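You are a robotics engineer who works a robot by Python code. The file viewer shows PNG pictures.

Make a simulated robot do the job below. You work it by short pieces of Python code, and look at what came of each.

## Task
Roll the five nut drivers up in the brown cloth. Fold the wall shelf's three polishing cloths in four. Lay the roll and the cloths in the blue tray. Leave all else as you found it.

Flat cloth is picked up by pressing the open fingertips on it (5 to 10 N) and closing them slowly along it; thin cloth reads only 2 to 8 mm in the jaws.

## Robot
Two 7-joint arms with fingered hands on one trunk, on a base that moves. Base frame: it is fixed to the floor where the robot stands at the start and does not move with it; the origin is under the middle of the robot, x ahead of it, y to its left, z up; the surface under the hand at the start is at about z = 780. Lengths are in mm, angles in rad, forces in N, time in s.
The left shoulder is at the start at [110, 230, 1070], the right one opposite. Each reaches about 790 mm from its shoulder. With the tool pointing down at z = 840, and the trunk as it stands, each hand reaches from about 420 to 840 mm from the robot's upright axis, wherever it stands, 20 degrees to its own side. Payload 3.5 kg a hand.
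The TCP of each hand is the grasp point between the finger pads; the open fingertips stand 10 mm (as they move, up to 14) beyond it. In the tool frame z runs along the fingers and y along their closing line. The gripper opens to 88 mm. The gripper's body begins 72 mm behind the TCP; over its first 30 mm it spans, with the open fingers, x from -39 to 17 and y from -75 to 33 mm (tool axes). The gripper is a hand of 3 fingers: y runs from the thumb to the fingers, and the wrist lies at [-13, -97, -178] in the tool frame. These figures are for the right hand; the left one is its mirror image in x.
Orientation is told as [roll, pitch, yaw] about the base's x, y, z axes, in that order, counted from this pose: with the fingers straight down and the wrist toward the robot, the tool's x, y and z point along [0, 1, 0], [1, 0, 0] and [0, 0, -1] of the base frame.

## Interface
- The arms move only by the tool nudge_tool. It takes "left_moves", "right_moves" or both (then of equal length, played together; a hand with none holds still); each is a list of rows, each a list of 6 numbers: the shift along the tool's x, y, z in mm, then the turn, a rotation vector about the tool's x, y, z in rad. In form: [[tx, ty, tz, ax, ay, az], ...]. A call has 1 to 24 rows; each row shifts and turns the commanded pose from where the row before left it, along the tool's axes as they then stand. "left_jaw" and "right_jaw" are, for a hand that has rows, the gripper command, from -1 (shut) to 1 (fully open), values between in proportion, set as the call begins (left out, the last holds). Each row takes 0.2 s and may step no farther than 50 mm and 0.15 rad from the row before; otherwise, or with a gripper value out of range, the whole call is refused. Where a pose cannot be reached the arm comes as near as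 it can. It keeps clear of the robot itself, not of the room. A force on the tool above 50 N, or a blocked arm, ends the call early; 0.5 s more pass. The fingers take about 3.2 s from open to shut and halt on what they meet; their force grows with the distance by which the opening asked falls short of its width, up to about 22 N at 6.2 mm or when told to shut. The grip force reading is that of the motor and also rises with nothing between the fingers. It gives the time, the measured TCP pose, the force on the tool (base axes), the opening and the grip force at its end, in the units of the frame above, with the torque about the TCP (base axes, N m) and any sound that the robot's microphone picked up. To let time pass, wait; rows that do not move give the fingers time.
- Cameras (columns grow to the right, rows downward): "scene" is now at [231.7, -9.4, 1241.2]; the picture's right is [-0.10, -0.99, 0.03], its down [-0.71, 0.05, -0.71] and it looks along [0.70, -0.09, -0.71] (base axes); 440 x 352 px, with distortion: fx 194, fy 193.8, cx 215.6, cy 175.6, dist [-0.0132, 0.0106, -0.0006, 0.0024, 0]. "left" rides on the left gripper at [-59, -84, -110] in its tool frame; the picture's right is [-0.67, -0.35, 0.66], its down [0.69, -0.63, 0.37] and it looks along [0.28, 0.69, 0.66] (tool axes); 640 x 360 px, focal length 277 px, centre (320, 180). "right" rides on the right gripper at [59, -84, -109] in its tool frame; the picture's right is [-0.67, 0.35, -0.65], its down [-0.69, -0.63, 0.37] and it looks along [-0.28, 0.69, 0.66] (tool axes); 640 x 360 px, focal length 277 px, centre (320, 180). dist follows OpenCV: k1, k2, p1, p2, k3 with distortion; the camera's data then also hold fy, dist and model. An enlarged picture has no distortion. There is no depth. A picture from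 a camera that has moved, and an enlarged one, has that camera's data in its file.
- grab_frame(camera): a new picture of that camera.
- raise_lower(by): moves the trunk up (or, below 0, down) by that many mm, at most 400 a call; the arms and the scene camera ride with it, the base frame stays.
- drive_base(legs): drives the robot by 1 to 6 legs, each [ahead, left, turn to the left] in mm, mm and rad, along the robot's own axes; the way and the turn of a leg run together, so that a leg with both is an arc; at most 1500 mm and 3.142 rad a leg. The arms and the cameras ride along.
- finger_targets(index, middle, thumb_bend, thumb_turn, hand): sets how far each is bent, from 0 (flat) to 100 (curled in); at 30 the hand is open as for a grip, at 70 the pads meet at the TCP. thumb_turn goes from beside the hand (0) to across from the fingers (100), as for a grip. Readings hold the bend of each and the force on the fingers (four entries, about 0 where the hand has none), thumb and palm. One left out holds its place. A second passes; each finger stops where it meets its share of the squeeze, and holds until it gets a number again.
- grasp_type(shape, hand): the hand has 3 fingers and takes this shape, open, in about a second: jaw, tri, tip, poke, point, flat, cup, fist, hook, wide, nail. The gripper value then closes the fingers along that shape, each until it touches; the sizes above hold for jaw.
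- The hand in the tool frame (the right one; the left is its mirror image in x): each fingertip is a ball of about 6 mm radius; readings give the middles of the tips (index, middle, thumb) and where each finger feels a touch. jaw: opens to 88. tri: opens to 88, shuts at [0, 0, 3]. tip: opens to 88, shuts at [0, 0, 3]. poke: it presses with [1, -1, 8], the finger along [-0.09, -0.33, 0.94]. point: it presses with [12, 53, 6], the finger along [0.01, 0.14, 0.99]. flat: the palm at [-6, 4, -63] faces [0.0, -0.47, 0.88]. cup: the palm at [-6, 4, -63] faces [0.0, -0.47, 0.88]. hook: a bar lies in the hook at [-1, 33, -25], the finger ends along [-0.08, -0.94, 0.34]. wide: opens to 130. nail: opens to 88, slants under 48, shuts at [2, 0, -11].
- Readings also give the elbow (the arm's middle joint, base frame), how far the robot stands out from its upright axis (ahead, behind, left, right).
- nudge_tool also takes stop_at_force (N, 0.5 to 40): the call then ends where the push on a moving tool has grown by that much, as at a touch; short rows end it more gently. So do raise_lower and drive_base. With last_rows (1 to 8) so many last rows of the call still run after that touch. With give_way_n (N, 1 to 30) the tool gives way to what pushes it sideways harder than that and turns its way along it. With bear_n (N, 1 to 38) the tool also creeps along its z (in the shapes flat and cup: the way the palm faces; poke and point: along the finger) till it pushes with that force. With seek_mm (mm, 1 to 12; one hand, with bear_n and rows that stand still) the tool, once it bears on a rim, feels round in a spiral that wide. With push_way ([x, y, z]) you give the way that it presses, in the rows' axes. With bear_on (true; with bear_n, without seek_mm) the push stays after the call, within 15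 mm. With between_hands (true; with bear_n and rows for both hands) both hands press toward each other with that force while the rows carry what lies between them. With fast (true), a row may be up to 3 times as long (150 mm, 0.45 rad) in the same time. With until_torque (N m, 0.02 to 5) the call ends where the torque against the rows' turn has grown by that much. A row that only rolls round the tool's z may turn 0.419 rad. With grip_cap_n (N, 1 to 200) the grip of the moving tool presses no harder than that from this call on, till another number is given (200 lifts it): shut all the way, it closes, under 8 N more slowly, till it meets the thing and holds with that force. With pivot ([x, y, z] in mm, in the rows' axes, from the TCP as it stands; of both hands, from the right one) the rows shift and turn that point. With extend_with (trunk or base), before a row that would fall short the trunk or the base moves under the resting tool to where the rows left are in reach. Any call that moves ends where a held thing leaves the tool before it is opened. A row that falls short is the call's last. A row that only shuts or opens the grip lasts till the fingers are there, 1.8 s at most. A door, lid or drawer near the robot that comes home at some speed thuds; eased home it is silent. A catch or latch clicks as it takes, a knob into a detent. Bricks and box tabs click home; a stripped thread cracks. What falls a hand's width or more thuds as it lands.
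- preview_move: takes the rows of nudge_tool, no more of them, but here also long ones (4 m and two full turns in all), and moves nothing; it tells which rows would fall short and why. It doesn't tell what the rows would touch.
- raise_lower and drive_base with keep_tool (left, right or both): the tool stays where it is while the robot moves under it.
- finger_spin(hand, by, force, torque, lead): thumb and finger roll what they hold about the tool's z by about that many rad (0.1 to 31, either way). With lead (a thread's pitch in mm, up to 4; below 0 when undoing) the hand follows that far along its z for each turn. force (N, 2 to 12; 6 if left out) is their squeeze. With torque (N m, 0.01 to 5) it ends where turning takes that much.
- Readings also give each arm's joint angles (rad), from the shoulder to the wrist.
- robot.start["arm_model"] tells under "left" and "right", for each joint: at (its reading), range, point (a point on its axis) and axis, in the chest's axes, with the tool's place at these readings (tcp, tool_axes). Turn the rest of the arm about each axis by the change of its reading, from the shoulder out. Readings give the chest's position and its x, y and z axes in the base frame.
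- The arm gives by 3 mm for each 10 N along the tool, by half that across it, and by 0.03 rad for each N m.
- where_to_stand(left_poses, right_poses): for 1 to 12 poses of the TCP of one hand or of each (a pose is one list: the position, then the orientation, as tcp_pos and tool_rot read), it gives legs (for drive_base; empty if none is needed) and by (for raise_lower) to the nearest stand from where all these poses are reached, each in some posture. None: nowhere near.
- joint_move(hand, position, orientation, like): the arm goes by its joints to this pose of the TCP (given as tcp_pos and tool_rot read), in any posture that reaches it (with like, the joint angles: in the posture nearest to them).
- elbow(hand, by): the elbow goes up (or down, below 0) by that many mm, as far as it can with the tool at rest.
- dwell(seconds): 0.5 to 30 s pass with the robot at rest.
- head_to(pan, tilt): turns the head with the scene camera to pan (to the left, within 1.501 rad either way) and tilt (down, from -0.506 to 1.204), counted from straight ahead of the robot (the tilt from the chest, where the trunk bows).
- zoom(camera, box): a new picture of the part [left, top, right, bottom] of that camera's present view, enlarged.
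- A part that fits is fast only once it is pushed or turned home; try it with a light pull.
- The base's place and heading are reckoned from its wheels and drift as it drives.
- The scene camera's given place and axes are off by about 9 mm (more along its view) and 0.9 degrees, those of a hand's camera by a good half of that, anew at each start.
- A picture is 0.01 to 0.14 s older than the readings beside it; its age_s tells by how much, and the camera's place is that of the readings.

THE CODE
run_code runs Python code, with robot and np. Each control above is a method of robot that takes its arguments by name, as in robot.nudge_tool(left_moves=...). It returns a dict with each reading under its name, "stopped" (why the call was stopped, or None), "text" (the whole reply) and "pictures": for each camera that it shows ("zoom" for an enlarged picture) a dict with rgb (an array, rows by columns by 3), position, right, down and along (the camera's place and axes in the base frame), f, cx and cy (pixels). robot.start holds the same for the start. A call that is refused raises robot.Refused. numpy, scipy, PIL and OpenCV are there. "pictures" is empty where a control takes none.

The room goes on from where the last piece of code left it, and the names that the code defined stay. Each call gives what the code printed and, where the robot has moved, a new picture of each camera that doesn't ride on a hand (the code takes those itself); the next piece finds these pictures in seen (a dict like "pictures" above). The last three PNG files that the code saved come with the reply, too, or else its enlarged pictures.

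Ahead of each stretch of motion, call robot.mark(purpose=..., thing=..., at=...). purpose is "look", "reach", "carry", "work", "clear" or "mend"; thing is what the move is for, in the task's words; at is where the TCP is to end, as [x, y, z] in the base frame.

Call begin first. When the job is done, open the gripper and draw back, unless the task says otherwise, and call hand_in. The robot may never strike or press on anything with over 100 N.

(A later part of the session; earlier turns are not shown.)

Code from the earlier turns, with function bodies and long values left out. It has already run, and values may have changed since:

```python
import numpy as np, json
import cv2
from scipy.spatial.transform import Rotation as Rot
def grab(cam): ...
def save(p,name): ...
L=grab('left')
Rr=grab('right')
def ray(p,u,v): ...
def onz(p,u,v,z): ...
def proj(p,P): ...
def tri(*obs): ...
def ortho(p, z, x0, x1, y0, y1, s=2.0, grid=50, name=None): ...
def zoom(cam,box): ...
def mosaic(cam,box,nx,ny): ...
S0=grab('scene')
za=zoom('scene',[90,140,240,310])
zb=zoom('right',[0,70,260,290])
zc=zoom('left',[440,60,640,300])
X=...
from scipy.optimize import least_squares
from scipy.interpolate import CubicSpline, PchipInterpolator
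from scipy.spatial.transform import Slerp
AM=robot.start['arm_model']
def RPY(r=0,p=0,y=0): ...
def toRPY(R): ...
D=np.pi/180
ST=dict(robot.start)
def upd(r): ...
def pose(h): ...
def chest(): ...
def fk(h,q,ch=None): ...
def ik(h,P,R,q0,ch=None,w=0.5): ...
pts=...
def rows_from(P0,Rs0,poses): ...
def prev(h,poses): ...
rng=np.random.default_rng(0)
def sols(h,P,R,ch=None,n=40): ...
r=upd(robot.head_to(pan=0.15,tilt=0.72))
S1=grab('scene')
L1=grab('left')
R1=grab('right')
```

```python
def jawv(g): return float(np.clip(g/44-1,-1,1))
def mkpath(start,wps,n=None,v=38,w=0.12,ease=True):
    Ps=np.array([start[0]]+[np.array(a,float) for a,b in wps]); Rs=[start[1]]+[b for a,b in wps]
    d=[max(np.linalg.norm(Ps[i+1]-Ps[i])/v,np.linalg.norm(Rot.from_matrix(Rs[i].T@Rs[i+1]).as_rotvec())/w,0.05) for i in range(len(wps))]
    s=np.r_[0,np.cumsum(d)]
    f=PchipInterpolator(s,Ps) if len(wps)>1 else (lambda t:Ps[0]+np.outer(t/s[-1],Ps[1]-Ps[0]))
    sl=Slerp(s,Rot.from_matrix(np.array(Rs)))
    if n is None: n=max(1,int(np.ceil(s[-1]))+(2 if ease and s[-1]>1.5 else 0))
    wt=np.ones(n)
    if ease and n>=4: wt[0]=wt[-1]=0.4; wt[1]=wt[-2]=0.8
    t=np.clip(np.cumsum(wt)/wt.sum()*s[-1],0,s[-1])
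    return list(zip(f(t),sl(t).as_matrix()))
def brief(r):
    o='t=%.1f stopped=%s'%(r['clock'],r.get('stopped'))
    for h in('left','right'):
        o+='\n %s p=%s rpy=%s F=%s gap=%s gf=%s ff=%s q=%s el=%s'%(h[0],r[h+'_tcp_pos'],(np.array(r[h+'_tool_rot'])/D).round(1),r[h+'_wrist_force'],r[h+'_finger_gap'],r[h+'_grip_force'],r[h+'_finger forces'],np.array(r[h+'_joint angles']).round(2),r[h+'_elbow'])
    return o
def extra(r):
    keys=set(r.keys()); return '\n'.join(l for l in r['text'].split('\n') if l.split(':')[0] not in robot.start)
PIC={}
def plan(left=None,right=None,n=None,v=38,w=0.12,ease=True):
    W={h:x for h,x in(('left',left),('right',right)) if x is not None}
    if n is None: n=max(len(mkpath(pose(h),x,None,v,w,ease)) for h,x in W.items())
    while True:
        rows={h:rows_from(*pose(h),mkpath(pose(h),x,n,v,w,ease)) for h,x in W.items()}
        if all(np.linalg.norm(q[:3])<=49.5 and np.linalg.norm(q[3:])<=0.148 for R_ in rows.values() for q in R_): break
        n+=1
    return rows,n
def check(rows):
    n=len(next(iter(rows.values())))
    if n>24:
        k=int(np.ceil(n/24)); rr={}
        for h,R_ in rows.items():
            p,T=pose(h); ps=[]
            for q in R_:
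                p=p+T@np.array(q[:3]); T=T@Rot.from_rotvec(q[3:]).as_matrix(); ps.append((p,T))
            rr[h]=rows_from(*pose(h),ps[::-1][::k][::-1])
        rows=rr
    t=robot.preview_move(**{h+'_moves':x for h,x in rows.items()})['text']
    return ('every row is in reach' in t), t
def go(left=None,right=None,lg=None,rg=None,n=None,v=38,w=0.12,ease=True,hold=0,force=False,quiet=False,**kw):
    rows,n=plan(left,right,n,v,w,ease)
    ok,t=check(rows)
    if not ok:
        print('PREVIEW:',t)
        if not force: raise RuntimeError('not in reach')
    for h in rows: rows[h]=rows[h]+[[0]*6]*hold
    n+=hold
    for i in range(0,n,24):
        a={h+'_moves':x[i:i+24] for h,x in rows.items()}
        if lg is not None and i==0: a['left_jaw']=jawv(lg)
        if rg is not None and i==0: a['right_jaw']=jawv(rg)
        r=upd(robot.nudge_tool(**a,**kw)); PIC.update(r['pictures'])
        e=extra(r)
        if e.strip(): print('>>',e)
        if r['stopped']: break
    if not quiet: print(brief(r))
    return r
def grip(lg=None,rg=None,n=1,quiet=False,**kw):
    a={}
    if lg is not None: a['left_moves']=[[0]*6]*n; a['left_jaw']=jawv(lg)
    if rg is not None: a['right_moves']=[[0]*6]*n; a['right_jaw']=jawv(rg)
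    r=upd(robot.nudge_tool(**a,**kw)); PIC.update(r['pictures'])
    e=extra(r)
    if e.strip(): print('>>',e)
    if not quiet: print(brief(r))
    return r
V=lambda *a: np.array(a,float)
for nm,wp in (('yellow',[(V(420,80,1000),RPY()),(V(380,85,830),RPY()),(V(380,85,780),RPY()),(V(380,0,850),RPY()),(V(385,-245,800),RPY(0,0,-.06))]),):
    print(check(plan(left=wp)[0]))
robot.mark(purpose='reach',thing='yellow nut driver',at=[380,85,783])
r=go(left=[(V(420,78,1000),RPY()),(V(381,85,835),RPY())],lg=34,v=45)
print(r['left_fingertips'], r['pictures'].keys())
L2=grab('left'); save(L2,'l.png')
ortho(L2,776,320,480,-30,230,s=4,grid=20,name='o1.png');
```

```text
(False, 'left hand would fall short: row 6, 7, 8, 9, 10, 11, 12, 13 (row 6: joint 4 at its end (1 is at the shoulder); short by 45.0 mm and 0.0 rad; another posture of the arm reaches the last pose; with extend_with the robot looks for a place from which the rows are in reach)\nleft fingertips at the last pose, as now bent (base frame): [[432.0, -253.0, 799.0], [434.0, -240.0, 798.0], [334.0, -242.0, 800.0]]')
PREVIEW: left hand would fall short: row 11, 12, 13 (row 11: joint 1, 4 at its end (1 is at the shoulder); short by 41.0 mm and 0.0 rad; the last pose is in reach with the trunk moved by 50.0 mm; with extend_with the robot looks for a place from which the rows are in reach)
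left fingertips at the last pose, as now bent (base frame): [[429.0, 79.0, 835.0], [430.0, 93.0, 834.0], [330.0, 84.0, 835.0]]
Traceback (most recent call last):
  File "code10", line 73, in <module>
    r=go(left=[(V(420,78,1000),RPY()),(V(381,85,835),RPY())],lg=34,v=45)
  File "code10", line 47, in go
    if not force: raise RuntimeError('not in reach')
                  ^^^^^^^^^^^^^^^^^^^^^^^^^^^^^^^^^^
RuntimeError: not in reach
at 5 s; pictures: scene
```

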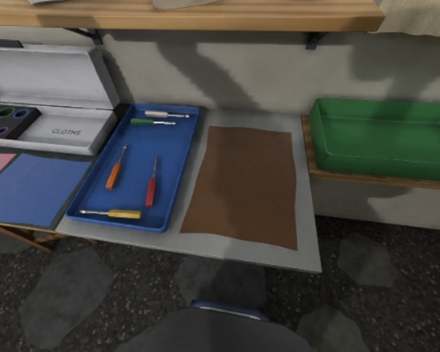

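```python
CY=-0.068; CO=V(335,-215,0); CU=V(np.cos(CY),np.sin(CY),0); CV=V(-np.sin(CY),np.cos(CY),0)
def cl(s,v,z): return CO+s*CU+v*CV+V(0,0,z)
def pv(h,wps):
    return robot.preview_move(**{h+'_moves':rows_from(*pose(h),wps)})['text'].split('\n')[0]
Rr_=RPY(0,0,-81*D)
print(pv('left',[(V(480,30,1000),RPY(0,0,-50*D)),(V(460,20,835),Rr_),(V(460,20,782),Rr_),(V(460,0,830),Rr_),(cl(127,-33,830),RPY(0,0,CY)),(cl(127,-33,783),RPY(0,0,CY)),(cl(127,-33,830),RPY(0,0,CY)),(V(700,60,850),RPY(0,-10*D,0)),(V(765,75,783),RPY(0,-10*D,0)),(V(740,60,830),RPY(0,-10*D,0)),(cl(109,33,790),RPY(0,-10*D,CY))]))
print(pv('left',[(V(480,30,1000),RPY(0,0,-50*D)),(V(505,143,782),RPY(0,0,-87*D)),(cl(91,-33,830),RPY(0,0,CY)),(cl(91,-33,783),RPY(0,0,CY)),(cl(55,-33,783),RPY(0,0,CY))]))
```

```text
every row is in reach
every row is in reach
at 5 s; pictures: scene
```

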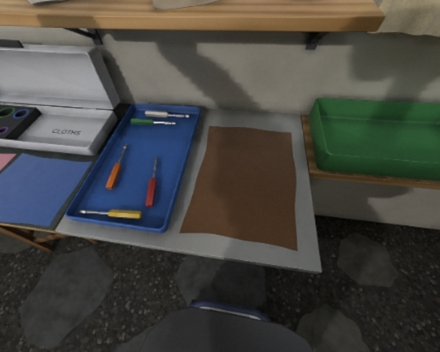

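```python
robot.mark(purpose='reach',thing='red nut driver',at=[460,20,782])
r=go(left=[(V(480,30,1020),RPY(0,0,-45*D)),(V(460,20,830),Rr_)],lg=42,v=45)
print(r['left_fingertips'], r['pictures'].keys())
L2=grab('left'); save(L2,'l.png')
ortho(L2,776,340,640,-70,230,s=3,grid=20,name='o1.png');
```

```text
>> left joints allow a turn about the tool's z of: [1.396, -2.094]
t=9.2 stopped=None
 l p=[459.4, 19.5, 831.1] rpy=[ -0.2   0.  -80.8] F=[-0.4, -0.4, 0.9] gap=41.2 gf=0.0 ff=[0.0, 0.1, 0.0, 0.0, 0.0, 0.1] q=[ 0.99  1.56 -0.82  2.06  2.26 -1.06 -0.48] el=[241.0, 305.0, 1055.0]
 r p=[316.5, -313.0, 1322.5] rpy=[ 0.   0.2 -3.3] F=[0.9, -0.6, 0.5] gap=87.8 gf=0.0 ff=[0.1, 0.0, 0.0, 0.1, 0.0, 0.1] q=[ 2.97  1.08 -1.35  1.55 -2.12  2.56 -2.96] el=[181.0, -553.0, 1337.0]
[[-6.0, 26.7, 2.8], [8.4, 27.5, 2.8], [-0.2, -26.2, 2.7]] dict_keys([])
at 9 s; pictures: scene, l.png, o1.png
```

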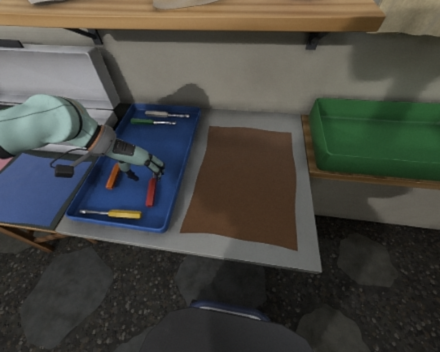

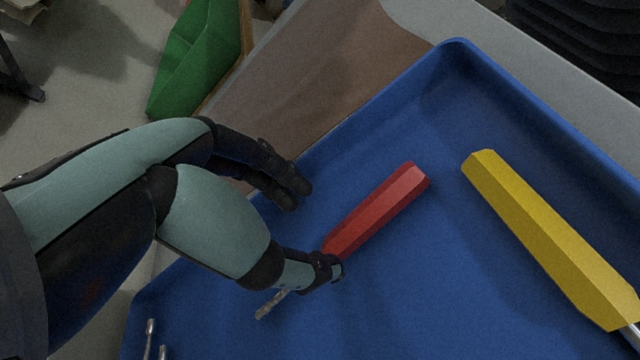

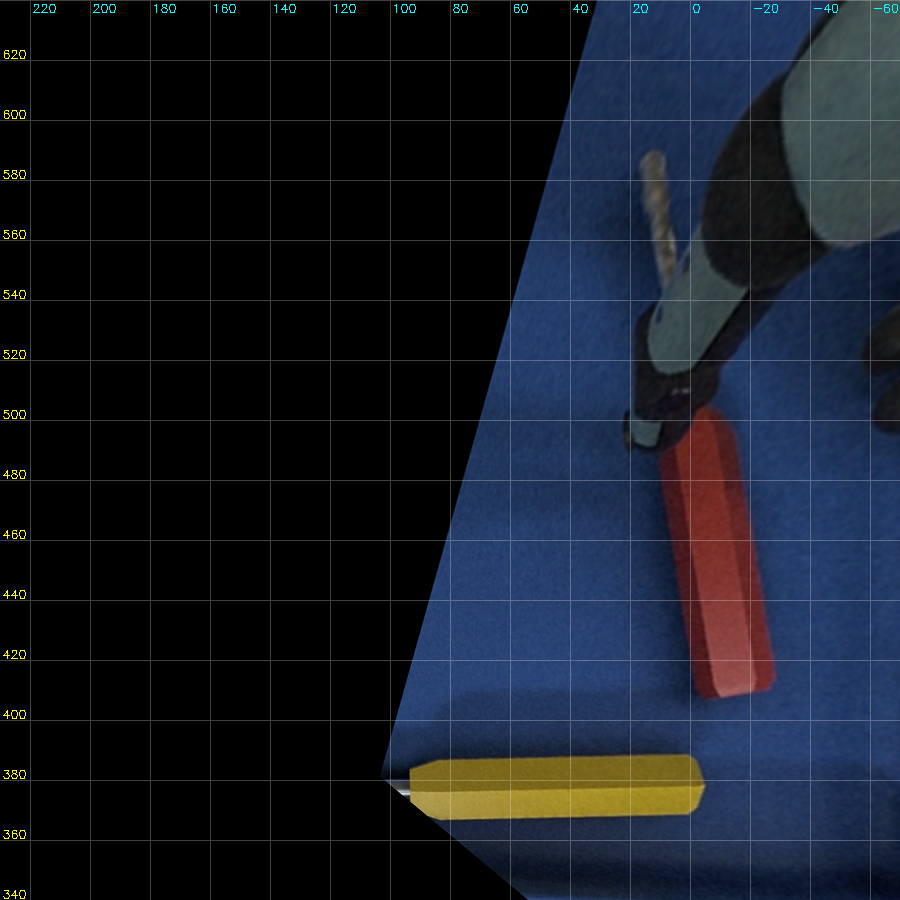

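```python
S2=zoom('scene',[70,130,200,240]); R2=grab('right')
ims=[]
for z in (780,790,800):
    ims.append(np.hstack([ortho(p,z,340,600,-90,130,s=1.6,grid=20) for p in (L2,L1,S2,R2)]))
save(np.vstack(ims),'o1.png')
print(L2['position'],L1['position'],S2['position'],R2['position'])
```

```text
[387.8  93.  941.2] [ 419.     0.5 1384.9] [ 211.6 -197.5 1224.4] [ 236.3 -250.3 1432.1]
at 9 s; pictures: o1.png
```

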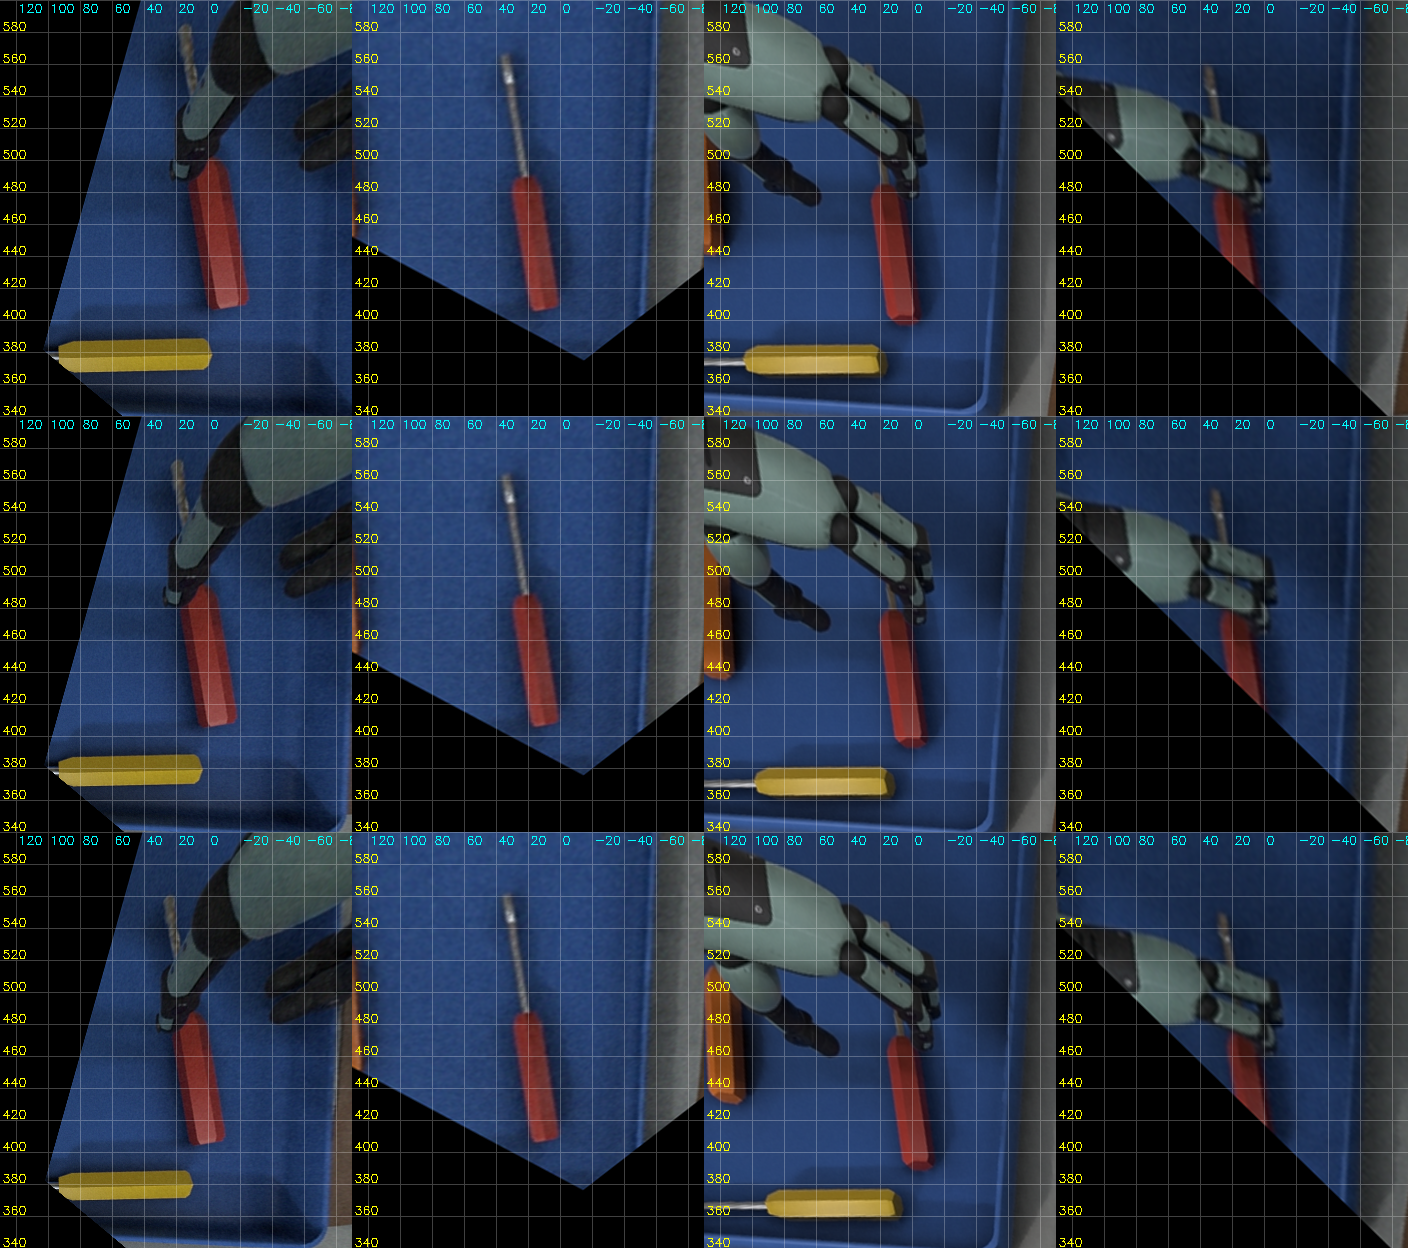

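```python
def tips(h):
    p,R=pose(h); return np.array(ST[h+'_fingertips'])@R.T+p
def up(p,k):
    q=dict(p); q['rgb']=cv2.resize(p['rgb'],None,fx=k,fy=k,interpolation=cv2.INTER_CUBIC)
    for a in('f','cx','cy','fy'):
        if a in q: q[a]=p[a]*k
    return q
def bright(im,g=0.65): return (255*(im/255.)**g).astype(np.uint8)
def overlay(p,pts,r=6,g=0.65):
    im=bright(p['rgb']).copy()
    for P in pts:
        u,v=proj(p,P); Z=(P-p['position'])@p['along']
        cv2.circle(im,(int(round(u)),int(round(v))),max(2,int(p['f']*r/Z)),(255,255,0),1)
    return im
def around(cam,P,half,ref=None):
    ref=ref or grab(cam); u,v=proj(ref,P); H,W=ref['rgb'].shape[:2]
    hx=half; hy=half*H/W
    u=np.clip(u,hx,W-hx); v=np.clip(v,hy,H-hy)
    return zoom(cam,[u-hx,v-hy,u+hx,v+hy])
TL=tips('left'); TR=tips('right')
zl=around('left',TL.mean(0),110); zs=up(around('scene',TL.mean(0),37),2); zr=around('right',TR.mean(0),190); zr2=around('right',TL.mean(0),54)
save(np.vstack([overlay(zl,TL),overlay(zr,TR),overlay(zr2,TL)]),'a.png'); save(overlay(zs,TL),'b.png')
```

```text
at 9 s; pictures: a.png, b.png
```

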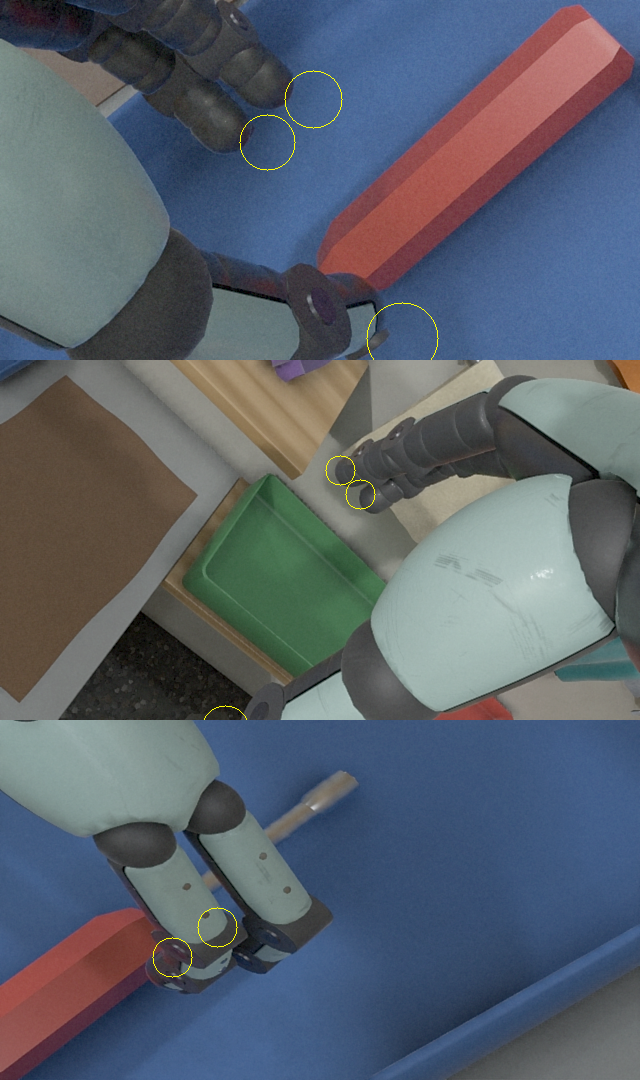

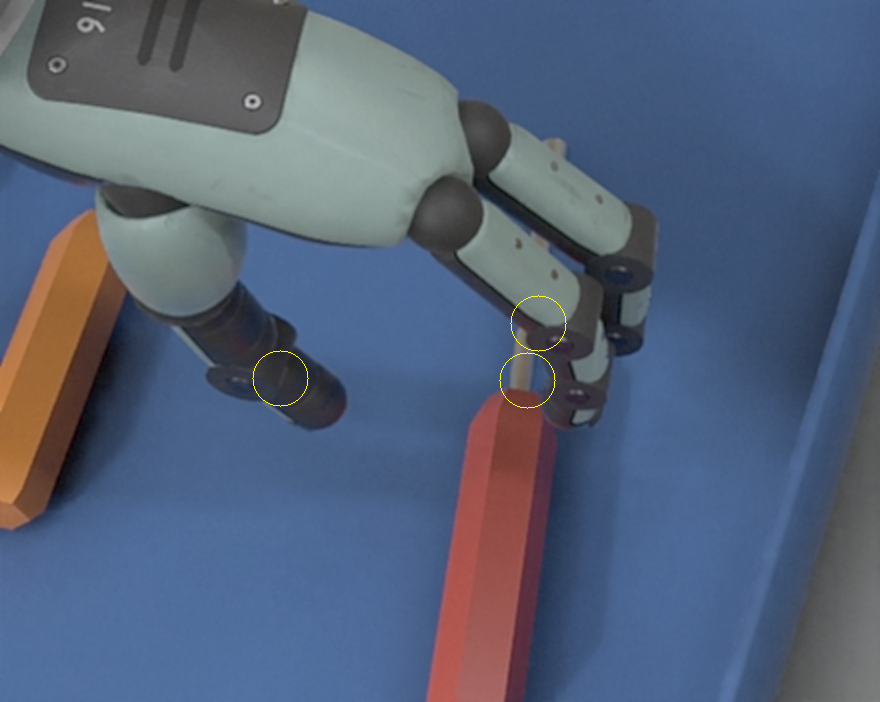

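```python
def og(p,z,x1,y1,s,c,r): 
    u,v=proj(p,V(x1-r/s,y1-c/s,z)); return (p,u,v)
OBS=[] # name, cam, stand, pic,u,v, sigma(rad)
def add(name,cam,stand,o,sig=0.002): OBS.append((name,cam,stand,o[0],o[1],o[2],sig))
camof={id(za):'scene',id(zb):'right',id(zc):'left'}
for k,o in pts.items():
    for x in o: add(k if k!='brown far left' else 'FL',camof[id(x[0])],0,x,0.004 if 'butt' in k else 0.003)
for p,cam,d in((S1,'scene',{'NL':(572,760),'NR':(980,790),'FL':(622,203),'FR':(1028,234),'TC':(1046,851),'red tip':(400,420),'orange tip':(224,349),'green tip':(441,191),'grey tip':(504,132),'yellow tip':(160,707)}),
  (L1,'left',{'FL':(608,189),'FR':(1019,211),'red tip':(398,423),'orange tip':(224,355),'green tip':(437,191),'grey tip':(497,132)}),
  (R1,'right',{'NL':(566,761),'NR':(974,785),'FL':(607,198),'FR':(1018,219),'TC':(1043,843),'red tip':(389,427),'orange tip':(215,359),'green tip':(428,194),'grey tip':(488,134)})):
    for k,(c,r_) in d.items(): add(k,cam,1,og(p,765,850,300,1.5,c,r_),0.003 if cam=='scene' else 0.002)
for p,cam,d in((S0,'scene',{'NL':(682,512),'NR':(944,531),'FL':(714,155),'FR':(974,173),'TC':(985,571)}),(Rr,'right',{'NL':(684,508),'FL':(712,141),'FR':(982,154)}),(L,'left',{'FL':(705,130)})):
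    for k,(c,r_) in d.items(): add(k,cam,0,og(p,780,850,600,1,c,r_),0.003)
add('red tip','scene',1,(zs,555,143)); add('red tip','right',1,(zr2,350,58),0.001); add('red tip','left',1,(L2,258,318),0.005)
add('red butt','left',1,(L2,418,173),0.008); add('yellow butt','left',1,(L2,478,161),0.008)
add('red butt','left',1,og(L1,790,600,130,1.6,193,308),0.003); add('red butt','scene',1,og(S2,790,600,130,1.6,209,326),0.003); add('yellow butt','scene',1,og(S2,790,600,130,1.6,186,366),0.003)
FIX={'Li':TL[0],'Lm':TL[1],'Lt':TL[2],'Ri':TR[0],'Rm':TR[1]}
add('Li','left',1,(zl,264,82),0.005); add('Lm','left',1,(zl,224,126),0.005); add('Lt','left',1,(zl,345,315),0.015)
add('Lt','scene',1,(zs,318,401)); add('Li','scene',1,(zs,572,403))
add('Ri','right',1,(zr,349,113),0.006); add('Rm','right',1,(zr,373,139),0.006); add('Li','right',1,(zr2,168,248),0.004)
CAMS=['scene','left','right']
def corr(p,e):
    B=np.array([p['right'],p['down'],p['along']],float).T
    q=dict(p); q['position']=np.array(p['position'])+B@e[:3]; B2=B@Rot.from_rotvec(e[3:]).as_matrix()
    q['right'],q['down'],q['along']=B2.T; return q
ZPRI={}
def ba():
    names=sorted({o[0] for o in OBS if o[0] not in FIX})
    X0=[tri(*[(o[3],o[4],o[5]) for o in OBS if o[0]==n])[0] for n in names]
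    pre=[]
    for n,cam,st,p,u,v,sg in OBS:
        o,d=ray(p,u,v); B=np.array([p['right'],p['down'],p['along']],float).T; pre.append((n,CAMS.index(cam),st,o,B,B.T@d,sg))
    def f(x):
        E=x[:18].reshape(3,6); od=x[18:21]; X=dict(zip(names,x[21:].reshape(-1,3))); X.update(FIX); res=[]
        RE=[Rot.from_rotvec(E[i,3:]).as_matrix() for i in range(3)]; Ro=Rot.from_rotvec([0,0,od[2]]).as_matrix()
        for n,ci,st,o,B,dc,sg in pre:
            oo=o+B@E[ci,:3]; d=B@RE[ci]@dc
            if st==0: oo=Ro@oo+V(od[0],od[1],0); d=Ro@d
            w=X[n]-oo; res+=list(np.cross(d,w/np.linalg.norm(w))/sg)
        res+=list(E[0,:3]/7)+list(E[0,3:]/.011)+list(E[1:,:3].ravel()/4)+list(E[1:,3:].ravel()/.007)+list(od/V(4,4,.006))
        zc_=[X[k][2] for k in('NL','NR','FL','FR')]; res+=[(z-np.mean(zc_))/0.7 for z in zc_]+[(X['TC'][2]+2-np.mean(zc_))/1.5]
        zt=[X[k+' tip'][2] for k in('red','orange','green','grey','yellow')]; res+=[(z-np.mean(zc_)-9)/4 for z in zt]
        res+=[(X[k][2]-z)/s for k,(z,s) in ZPRI.items()]
        return np.array(res)
    s=least_squares(f,np.r_[np.zeros(21),np.ravel(X0)],loss='soft_l1',x_scale='jac')
    E=s.x[:18].reshape(3,6); X=dict(zip(names,s.x[21:].reshape(-1,3)))
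    rr=np.linalg.norm(s.fun[:3*len(OBS)].reshape(-1,3),axis=1)
    print('bad',[(OBS[i][:3],round(rr[i],1)) for i in range(len(OBS)) if rr[i]>2.2], 'rms',np.sqrt((rr**2).mean()))
    for c,e in zip(CAMS,E): print(c,e[:3],e[3:]/D)
    print('odo',s.x[18:21])
    return dict(zip(CAMS,E)),X
CE,X=ba()
for k,v in X.items(): print(k,v.round(1))
```

```text
Traceback (most recent call last):
  File "code15", line 7, in <module>
    for k,o in pts.items():
               ^^^^^^^^^
AttributeError: 'numpy.ndarray' object has no attribute 'items'. Did you mean: 'item'?
at 9 s; pictures: none, as the robot has not moved
```

```python
P0={'orange tip':[(za,191,122),(zb,221,101),(zc,469,212)],
'orange butt':[(za,178,229),(zb,114,178),(zc,626,315)],
'green tip':[(za,286,68),(zb,348,128),(zc,492,86)],
'green butt':[(za,187,71),(zb,266,56),(zc,392,168)],
'grey tip':[(za,308,51),(zb,379,133),(zc,493,52)],
'grey butt':[(za,215,52),(zb,307,63),(zc,391,131)],
'red tip':[(za,268,144),(zb,265,177),(zc,596,171)],
'red butt':[(za,288,258),(zb,181,274)],
'yellow tip':[(za,119,302),(zb,1,191)],
'yellow butt':[(za,276,286),(zb,149,286)],
'FL':[(za,354,68),(zb,398,179),(zc,570,21)]}
OBS=[]
for k,o in P0.items():
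    for x in o: add(k,camof[id(x[0])],0,x,0.004 if 'butt' in k else 0.003)
for p,cam,d in((S1,'scene',{'NL':(572,760),'NR':(980,790),'FL':(622,203),'FR':(1028,234),'TC':(1046,851),'red tip':(400,420),'orange tip':(224,349),'green tip':(441,191),'grey tip':(504,132),'yellow tip':(160,707)}),
  (L1,'left',{'FL':(608,189),'FR':(1019,211),'red tip':(398,423),'orange tip':(224,355),'green tip':(437,191),'grey tip':(497,132)}),
  (R1,'right',{'NL':(566,761),'NR':(974,785),'FL':(607,198),'FR':(1018,219),'TC':(1043,843),'red tip':(389,427),'orange tip':(215,359),'green tip':(428,194),'grey tip':(488,134)})):
    for k,(c,r_) in d.items(): add(k,cam,1,og(p,765,850,300,1.5,c,r_),0.003 if cam=='scene' else 0.002)
for p,cam,d in((S0,'scene',{'NL':(682,512),'NR':(944,531),'FL':(714,155),'FR':(974,173),'TC':(985,571)}),(Rr,'right',{'NL':(684,508),'FL':(712,141),'FR':(982,154)}),(L,'left',{'FL':(705,130)})):
    for k,(c,r_) in d.items(): add(k,cam,0,og(p,780,850,600,1,c,r_),0.003)
add('red tip','scene',1,(zs,555,143)); add('red tip','right',1,(zr2,350,58),0.001); add('red tip','left',1,(L2,258,318),0.005)
add('red butt','left',1,(L2,418,173),0.008); add('yellow butt','left',1,(L2,478,161),0.008)
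add('red butt','left',1,og(L1,790,600,130,1.6,193,308),0.003); add('red butt','scene',1,og(S2,790,600,130,1.6,209,326),0.003); add('yellow butt','scene',1,og(S2,790,600,130,1.6,186,366),0.003)
FIX={'Li':TL[0],'Lm':TL[1],'Lt':TL[2],'Ri':TR[0],'Rm':TR[1]}
add('Li','left',1,(zl,264,82),0.005); add('Lm','left',1,(zl,224,126),0.005); add('Lt','left',1,(zl,345,315),0.015)
add('Lt','scene',1,(zs,318,401)); add('Li','scene',1,(zs,572,403))
add('Ri','right',1,(zr,349,113),0.006); add('Rm','right',1,(zr,373,139),0.006); add('Li','right',1,(zr2,168,248),0.004)
CAMS=['scene','left','right']
def corr(p,e):
    B=np.array([p['right'],p['down'],p['along']],float).T
    q=dict(p); q['position']=np.array(p['position'])+B@e[:3]; B2=B@Rot.from_rotvec(e[3:]).as_matrix()
    q['right'],q['down'],q['along']=B2.T; return q
ZPRI={}
def ba():
    names=sorted({o[0] for o in OBS if o[0] not in FIX})
    X0=[tri(*[(o[3],o[4],o[5]) for o in OBS if o[0]==n])[0] for n in names]
    pre=[]
    for n,cam,st,p,u,v,sg in OBS:
        o,d=ray(p,u,v); B=np.array([p['right'],p['down'],p['along']],float).T; pre.append((n,CAMS.index(cam),st,o,B,B.T@d,sg))
    def f(x):
        E=x[:18].reshape(3,6); od=x[18:21]; X=dict(zip(names,x[21:].reshape(-1,3))); X.update(FIX); res=[]
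        RE=[Rot.from_rotvec(E[i,3:]).as_matrix() for i in range(3)]; Ro=Rot.from_rotvec([0,0,od[2]]).as_matrix()
        for n,ci,st,o,B,dc,sg in pre:
            oo=o+B@E[ci,:3]; d=B@RE[ci]@dc
            if st==0: oo=Ro@oo+V(od[0],od[1],0); d=Ro@d
            w=X[n]-oo; res+=list(np.cross(d,w/np.linalg.norm(w))/sg)
        res+=list(E[0,:3]/7)+list(E[0,3:]/.011)+list(E[1:,:3].ravel()/4)+list(E[1:,3:].ravel()/.007)+list(od/V(4,4,.006))
        zc_=[X[k][2] for k in('NL','NR','FL','FR')]; res+=[(z-np.mean(zc_))/0.7 for z in zc_]+[(X['TC'][2]+2-np.mean(zc_))/1.5]
        zt=[X[k+' tip'][2] for k in('red','orange','green','grey','yellow')]; res+=[(z-np.mean(zc_)-9)/4 for z in zt]
        res+=[(X[k][2]-z)/s for k,(z,s) in ZPRI.items()]
        return np.array(res)
    s=least_squares(f,np.r_[np.zeros(21),np.ravel(X0)],loss='soft_l1',x_scale='jac')
    E=s.x[:18].reshape(3,6); X=dict(zip(names,s.x[21:].reshape(-1,3)))
    rr=np.linalg.norm(s.fun[:3*len(OBS)].reshape(-1,3),axis=1)
    print('bad',[(OBS[i][:3],round(rr[i],1)) for i in range(len(OBS)) if rr[i]>2.2], 'rms',np.sqrt((rr**2).mean()))
    for c,e in zip(CAMS,E): print(c,e[:3],e[3:]/D)
    print('odo',s.x[18:21])
    return dict(zip(CAMS,E)),X
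CE,X=ba()
for k,v in X.items(): print(k,v.round(1))
```

```text
bad [] rms 0.5301682250393812
scene [-7.19 -4.98  2.31] [ 0.26 -0.21 -0.78]
left [ 9.65  3.65 -2.33] [ 0.11 -0.04  0.39]
right [-1.86 -1.46 10.29] [ 0.07 -0.52  0.27]
odo [-2.01 -1.    0.  ]
FL [ 703.2 -105.   784.1]
FR [ 688.1 -367.   784.2]
NL [343.7 -78.2 784.2]
NR [ 328.4 -340.2  784.2]
TC [ 290.5 -384.3  782. ]
green butt [697.7 159.  796.9]
green tip [698.5   5.6 794.7]
grey butt [743.1 120.9 794.4]
grey tip [735.2 -32.5 795.1]
orange butt [439.6 128.8 800.2]
orange tip [595.8 140.1 794.3]
red butt [401.    7.3 793.4]
red tip [552.9  31.  793.7]
yellow butt [374.4  20.8 792.9]
yellow tip [370.5 176.4 794. ]
at 9 s; pictures: none, as the robot has not moved
```

```python
_grab=grab; _zoom=zoom
def grab(cam): 
    p=corr(robot.grab_frame(camera=cam)['pictures'][cam],CE[cam]); return p
def zoom(cam,box):
    return corr(robot.zoom(camera=cam,box=[int(b) for b in box])['pictures']['zoom'],CE[cam])
a=ortho(corr(L2,CE['left']),794,340,600,-70,190,s=2.5,grid=20); b=ortho(corr(S2,CE['scene']),794,340,600,-70,190,s=2.5,grid=20)
save(np.hstack([a,b]),'o1.png')
a=ortho(corr(L1,CE['left']),794,400,800,-70,210,s=2.2,grid=20); b=ortho(zoom('scene',[90,90,210,190]),794,400,800,-70,210,s=2.2,grid=20)
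save(np.hstack([a,b]),'o2.png')
```

```text
at 9 s; pictures: o1.png, o2.png
```

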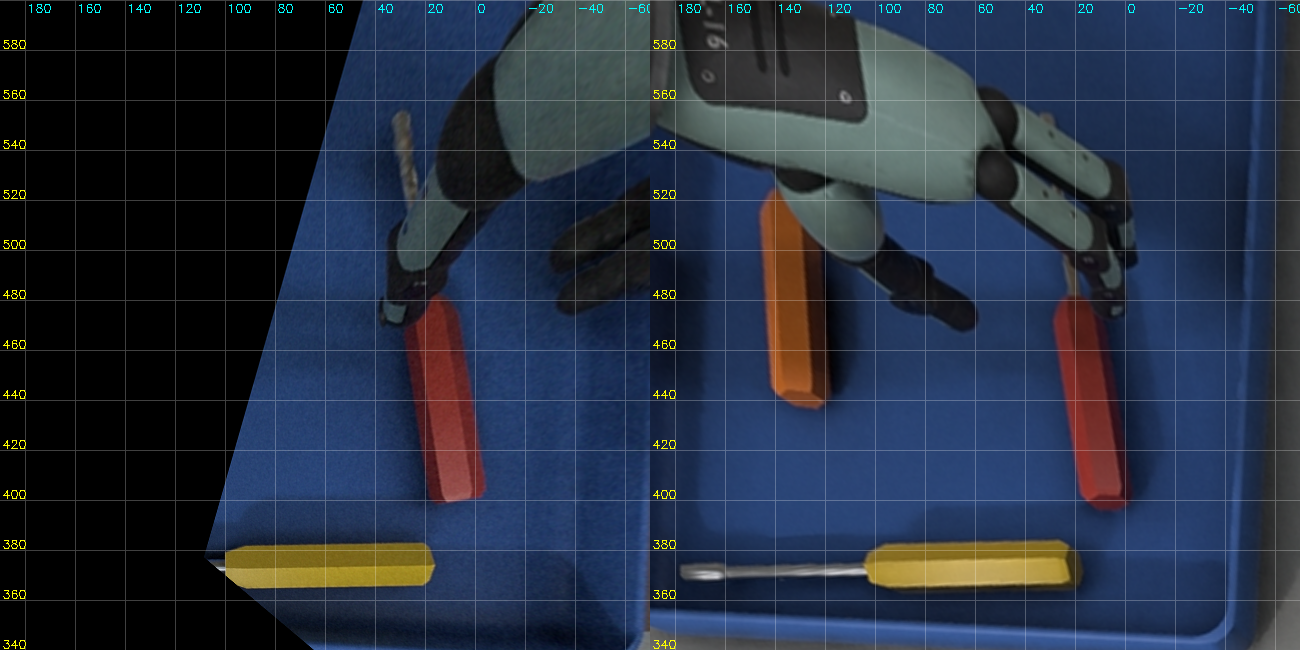

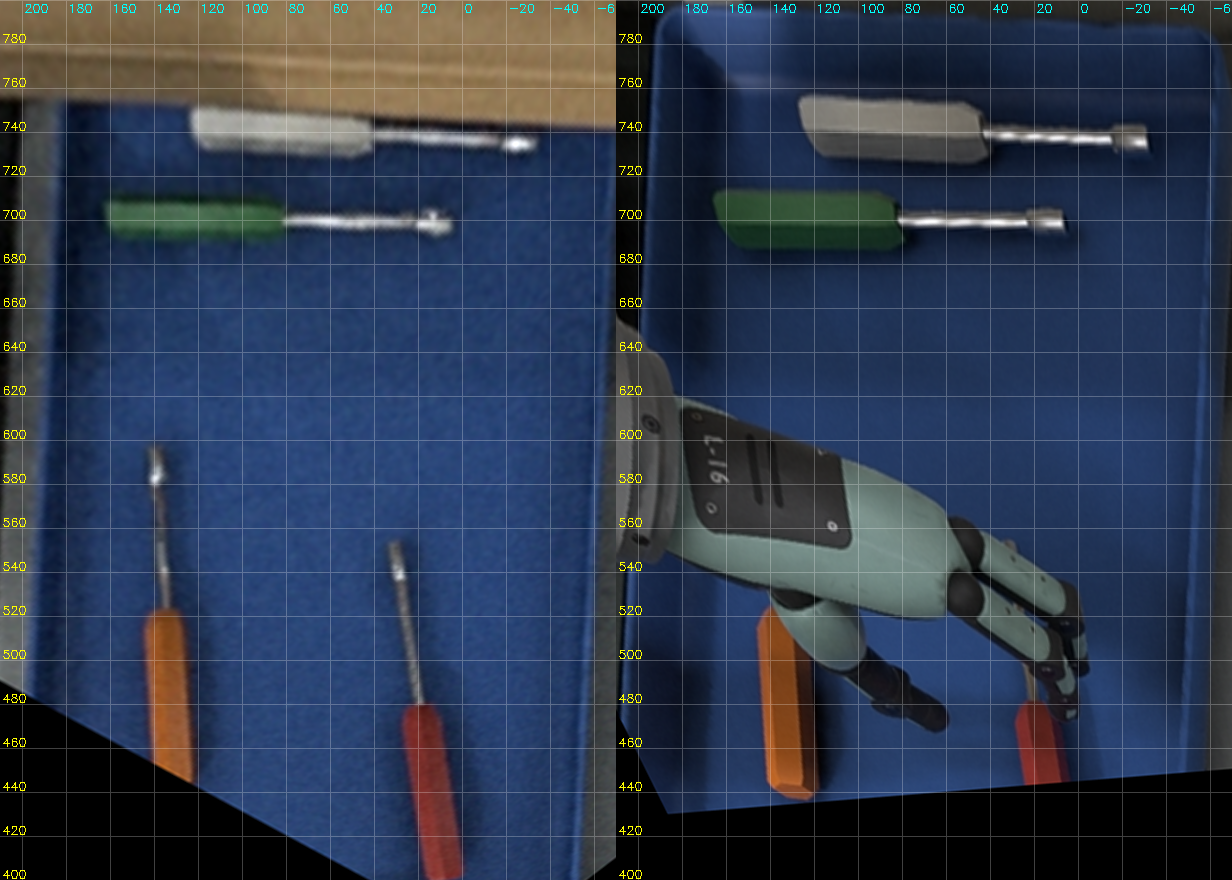

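```python
CY=-0.066; CO=V(336,-209,0); CU=V(np.cos(CY),np.sin(CY),0); CV=V(-np.sin(CY),np.cos(CY),0)
r=go(left=[(V(455,15,797),RPY(0,0,-81.3*D))],v=14)
r=grip(lg=0)
print(r['left_fingertips'])
save(bright(grab('left')['rgb']),'l.png')
```

```text
>> left joints allow a turn about the tool's z of: [4.014, -2.094]
t=10.5 stopped=None
 l p=[455.0, 15.1, 797.6] rpy=[  0.3  -0.1 -81.3] F=[-0.4, -0.6, 1.3] gap=41.2 gf=0.1 ff=[0.0, 0.1, 0.0, 0.1, 0.1, 0.1] q=[ 0.96  1.52 -0.88  2.06  2.17 -0.98 -0.52] el=[244.0, 304.0, 1041.0]
 r p=[316.5, -313.0, 1322.5] rpy=[ 0.   0.2 -3.3] F=[1.0, -0.8, 0.4] gap=87.8 gf=0.0 ff=[0.0, 0.0, 0.0, 0.0, 0.0, 0.0] q=[ 2.97  1.08 -1.35  1.55 -2.12  2.56 -2.96] el=[181.0, -553.0, 1337.0]
>> left_mean force: [-0.58, -0.73, 1.24]
left_touch: [[-1.4, 10.4, 3.1], [8.8, 8.4, 2.4], [0.3, -10.7, 2.8]]
right_mean force: [0.92, -0.72, 0.53]
left joints allow a turn about the tool's z of: [4.014, -2.094]
t=12.3 stopped=None
 l p=[455.0, 15.0, 797.7] rpy=[  0.2  -0.1 -81.3] F=[-0.5, -0.6, 1.3] gap=12.4 gf=22.3 ff=[15.6, 6.5, 0.1, 0.0, 20.9, 0.1] q=[ 0.96  1.52 -0.88  2.06  2.17 -0.98 -0.52] el=[244.0, 304.0, 1041.0]
 r p=[316.5, -313.0, 1322.5] rpy=[ 0.   0.2 -3.3] F=[0.7, -0.9, 0.5] gap=87.8 gf=0.0 ff=[0.0, 0.0, 0.0, 0.1, 0.0, 0.1] q=[ 2.97  1.08 -1.35  1.55 -2.12  2.56 -2.96] el=[181.0, -553.0, 1337.0]
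[[-0.4, 12.0, 2.8], [9.8, 12.8, 2.5], [-0.8, -13.6, 2.3]]
at 12 s; pictures: scene, l.png
```

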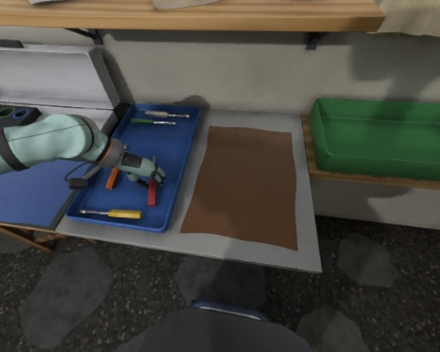

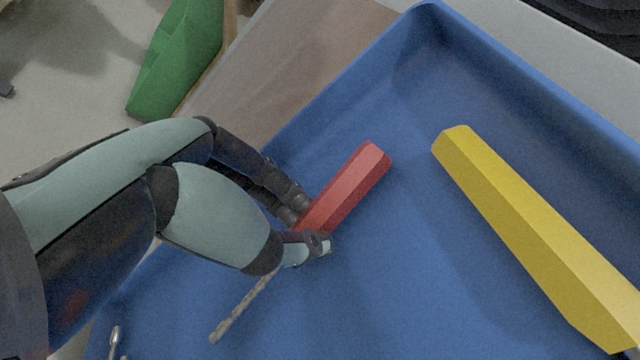

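```python
def brief(r,hs=('left','right')):
    o='t=%.1f stopped=%s'%(r['clock'],r.get('stopped'))
    for h in hs:
        o+='\n %s p=%s rpy=%s F=%s gap=%s gf=%s ff=%s q=%s el=%s'%(h[0],r[h+'_tcp_pos'],(np.array(r[h+'_tool_rot'])/D).round(1),r[h+'_wrist_force'],r[h+'_finger_gap'],r[h+'_grip_force'],r[h+'_finger forces'],np.array(r[h+'_joint angles']).round(2),r[h+'_elbow'])
    return o
def extra(r):
    return '\n'.join(l for l in r['text'].split('\n') if l.split(':')[0] not in robot.start and 'joints allow' not in l)
Rc=RPY(0,0,CY)
robot.mark(purpose='carry',thing='red nut driver',at=list(cl(120,-28,797)))
r=go(left=[(V(455,12,838),RPY(0,0,-78*D)),(V(455,-110,858),RPY(0,0,-42*D)),(cl(120,-28,835),RPY(0,0,CY-3*D)),(cl(120,-28,799),Rc)],v=36)
a=ortho(grab('left'),794,320,560,-360,-60,s=2.2,grid=20); b=ortho(around('scene',cl(100,0,790),70),794,320,560,-360,-60,s=2.2,grid=20)
save(bright(np.hstack([a,b])),'o1.png')
```

```text
>> left_touch: [[-6.3, 7.5, 2.7], [9.2, 9.6, 2.5], [1.7, -10.1, 2.1]]
t=16.4 stopped=None
 l p=[452.8, -245.0, 798.0] rpy=[ 0.3  0.2 -4.1] F=[-0.8, -0.3, 0.8] gap=11.7 gf=22.4 ff=[13.2, 8.8, 0.1, 0.0, 22.2, 0.0] q=[ 1.62  0.56 -1.41  2.05  1.42 -2.02  2.5 ] el=[417.0, 53.0, 1011.0]
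 r p=[316.4, -314.7, 1322.4] rpy=[ 0.1  0.2 -3.3] F=[0.7, -1.4, 0.0] gap=87.8 gf=0.2 ff=[0.0, 0.0, 0.0, 0.0, 0.0, 0.1] q=[ 2.97  1.08 -1.35  1.55 -2.12  2.56 -2.96] el=[181.0, -554.0, 1337.0]
at 16 s; pictures: scene, o1.png
```

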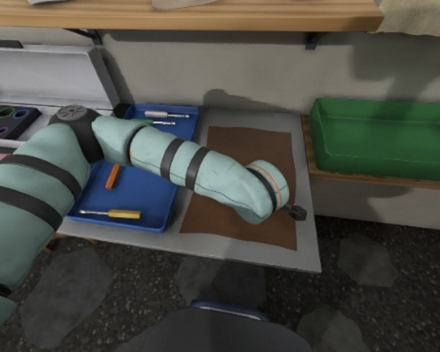

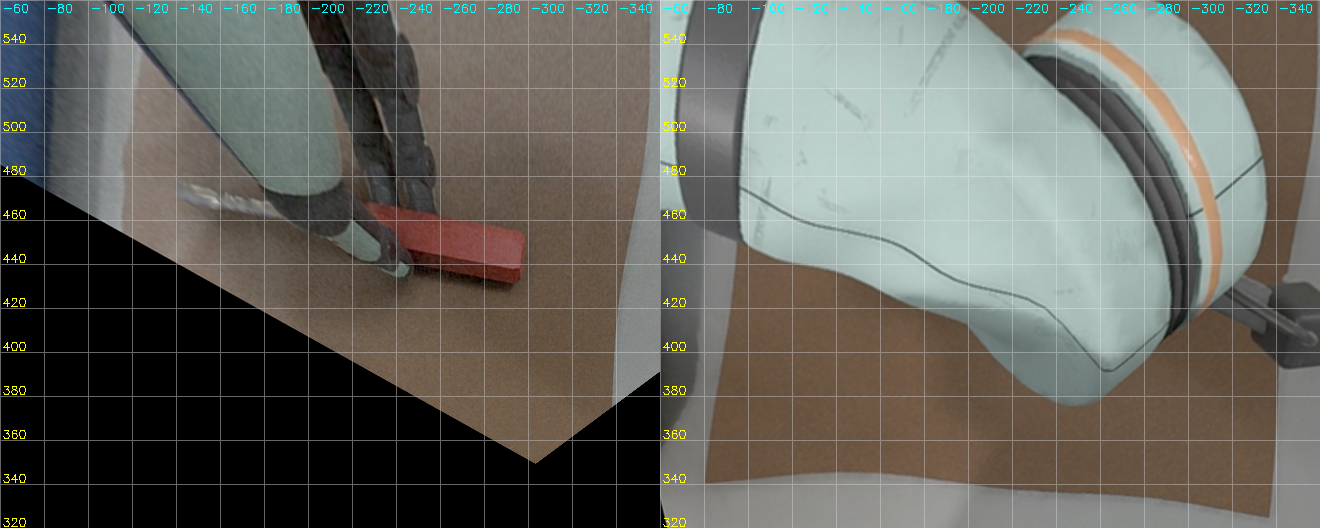

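```python
r=go(left=[(cl(120,-28,797),RPY(0,0,CY+6*D))],n=2,quiet=True)
robot.mark(purpose='clear',thing='red nut driver',at=list(cl(120,-28,835)))
r=grip(lg=32,quiet=True)
robot.mark(purpose='reach',thing='green nut driver',at=[700,107,797])
r=go(left=[(cl(122,-26,835),RPY(0,0,CY+6*D)),(V(580,-60,862),RPY(0,0,0)),(V(700,107,835),RPY(0,0,-0.5*D))],v=42)
a=ortho(grab('left'),794,620,800,-60,220,s=2.5,grid=20); b=ortho(around('scene',cl(100,0,790),70),794,320,560,-360,-60,s=2.2,grid=20)
save(bright(a),'o1.png'); save(bright(b),'o2.png')
```

```text
>> left_touch: [[-5.7, 8.9, 2.9], [9.1, 8.4, 3.1], [-0.7, -10.4, 2.2]]
>> left_mean force: [-2.35, -0.05, 1.07]
right_mean force: [0.38, -0.54, -0.3]
t=22.5 stopped=None
 l p=[698.4, 108.0, 833.8] rpy=[-0.3 -0.1  0. ] F=[-1.4, -0.2, 0.3] gap=30.6 gf=0.1 ff=[0.0, 0.1, 0.0, 0.0, 0.0, 0.0] q=[ 1.32  1.19 -0.99  1.37  1.44 -1.16  0.95] el=[335.0, 237.0, 1025.0]
 r p=[316.3, -313.1, 1322.6] rpy=[ 0.   0.2 -3.3] F=[-0.2, -1.7, 1.0] gap=87.8 gf=0.0 ff=[0.0, 0.0, 0.0, 0.0, 0.1, 0.0] q=[ 2.97  1.08 -1.35  1.55 -2.12  2.56 -2.96] el=[181.0, -554.0, 1337.0]
at 23 s; pictures: scene, o1.png, o2.png
```

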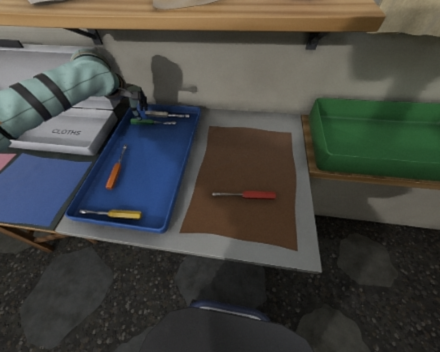

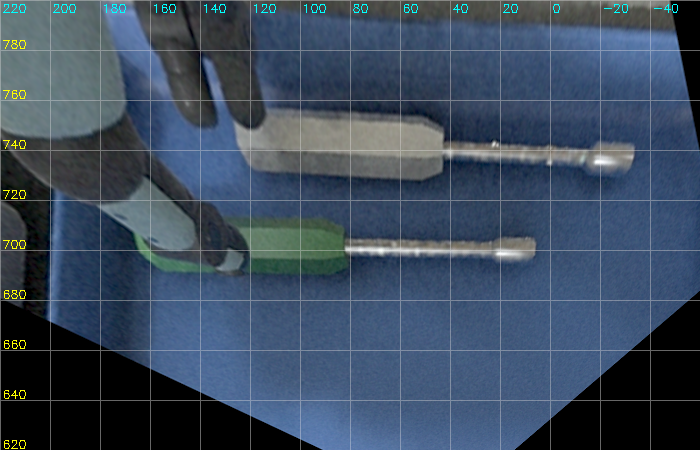

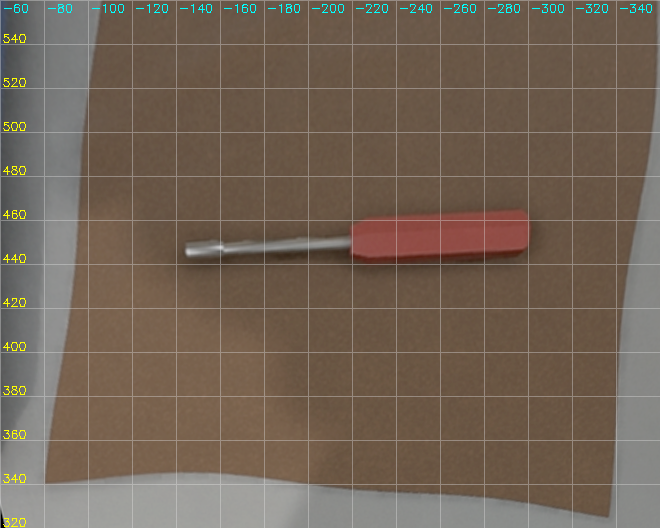

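```python
r=go(left=[(V(699.5,107,796.5),RPY(0,0,-0.3*D))],v=14,quiet=True)
r=grip(lg=0); 
if r['left_finger_gap']>8:
    robot.mark(purpose='carry',thing='green nut driver',at=list(cl(95,28,806)))
    r=go(left=[(V(695,105,838),RPY(0,0,0)),(V(560,-50,856),RPY(0,0,-1*D)),(cl(96,28,836),RPY(0,0,CY+3*D)),(cl(95,28,806),RPY(0,0,CY+3*D))],v=38)
    a=ortho(grab('left'),800,340,520,-340,-80,s=3,grid=20); save(bright(a),'o1.png'); save(bright(grab('left')['rgb']),'l.png')
```

```text
>> left_mean force: [-2.05, -1.12, 1.26]
left_touch: [[-11.7, 5.0, 3.5], [8.7, 10.2, 3.0], [0.9, -10.7, 3.4]]
right_mean force: [-0.16, -1.71, 1.0]
t=25.4 stopped=None
 l p=[699.6, 106.4, 796.4] rpy=[ 0.1  0.1 -0.5] F=[-2.4, -1.1, 1.3] gap=10.9 gf=22.1 ff=[13.4, 9.9, 0.0, 0.1, 23.4, 0.0] q=[ 1.27  1.15 -1.    1.34  1.37 -1.09  0.93] el=[337.0, 232.0, 1007.0]
 r p=[316.4, -313.2, 1322.6] rpy=[ 0.   0.2 -3.3] F=[-0.2, -1.8, 1.0] gap=87.8 gf=0.1 ff=[0.0, 0.1, 0.0, 0.1, 0.0, 0.1] q=[ 2.97  1.08 -1.35  1.55 -2.12  2.56 -2.96] el=[181.0, -554.0, 1337.0]
>> left_touch: [[-7.3, 9.6, 4.0], [10.3, 8.8, 2.9], [-0.2, -10.5, 3.1]]
t=29.5 stopped=None
 l p=[432.5, -186.5, 805.7] rpy=[-0.1  0.  -0.9] F=[-1.0, -0.4, 1.3] gap=10.5 gf=22.1 ff=[15.3, 6.8, 0.1, 0.0, 22.2, 0.1] q=[ 1.58  0.73 -1.4   2.27  1.47 -2.12  2.63] el=[408.0, 104.0, 1015.0]
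 r p=[316.4, -314.4, 1322.4] rpy=[ 0.1  0.2 -3.3] F=[0.0, -2.1, 0.7] gap=87.8 gf=0.1 ff=[0.1, 0.1, 0.1, 0.1, 0.1, 0.0] q=[ 2.97  1.08 -1.35  1.55 -2.12  2.56 -2.96] el=[181.0, -554.0, 1337.0]
at 30 s; pictures: scene, o1.png, l.png
```

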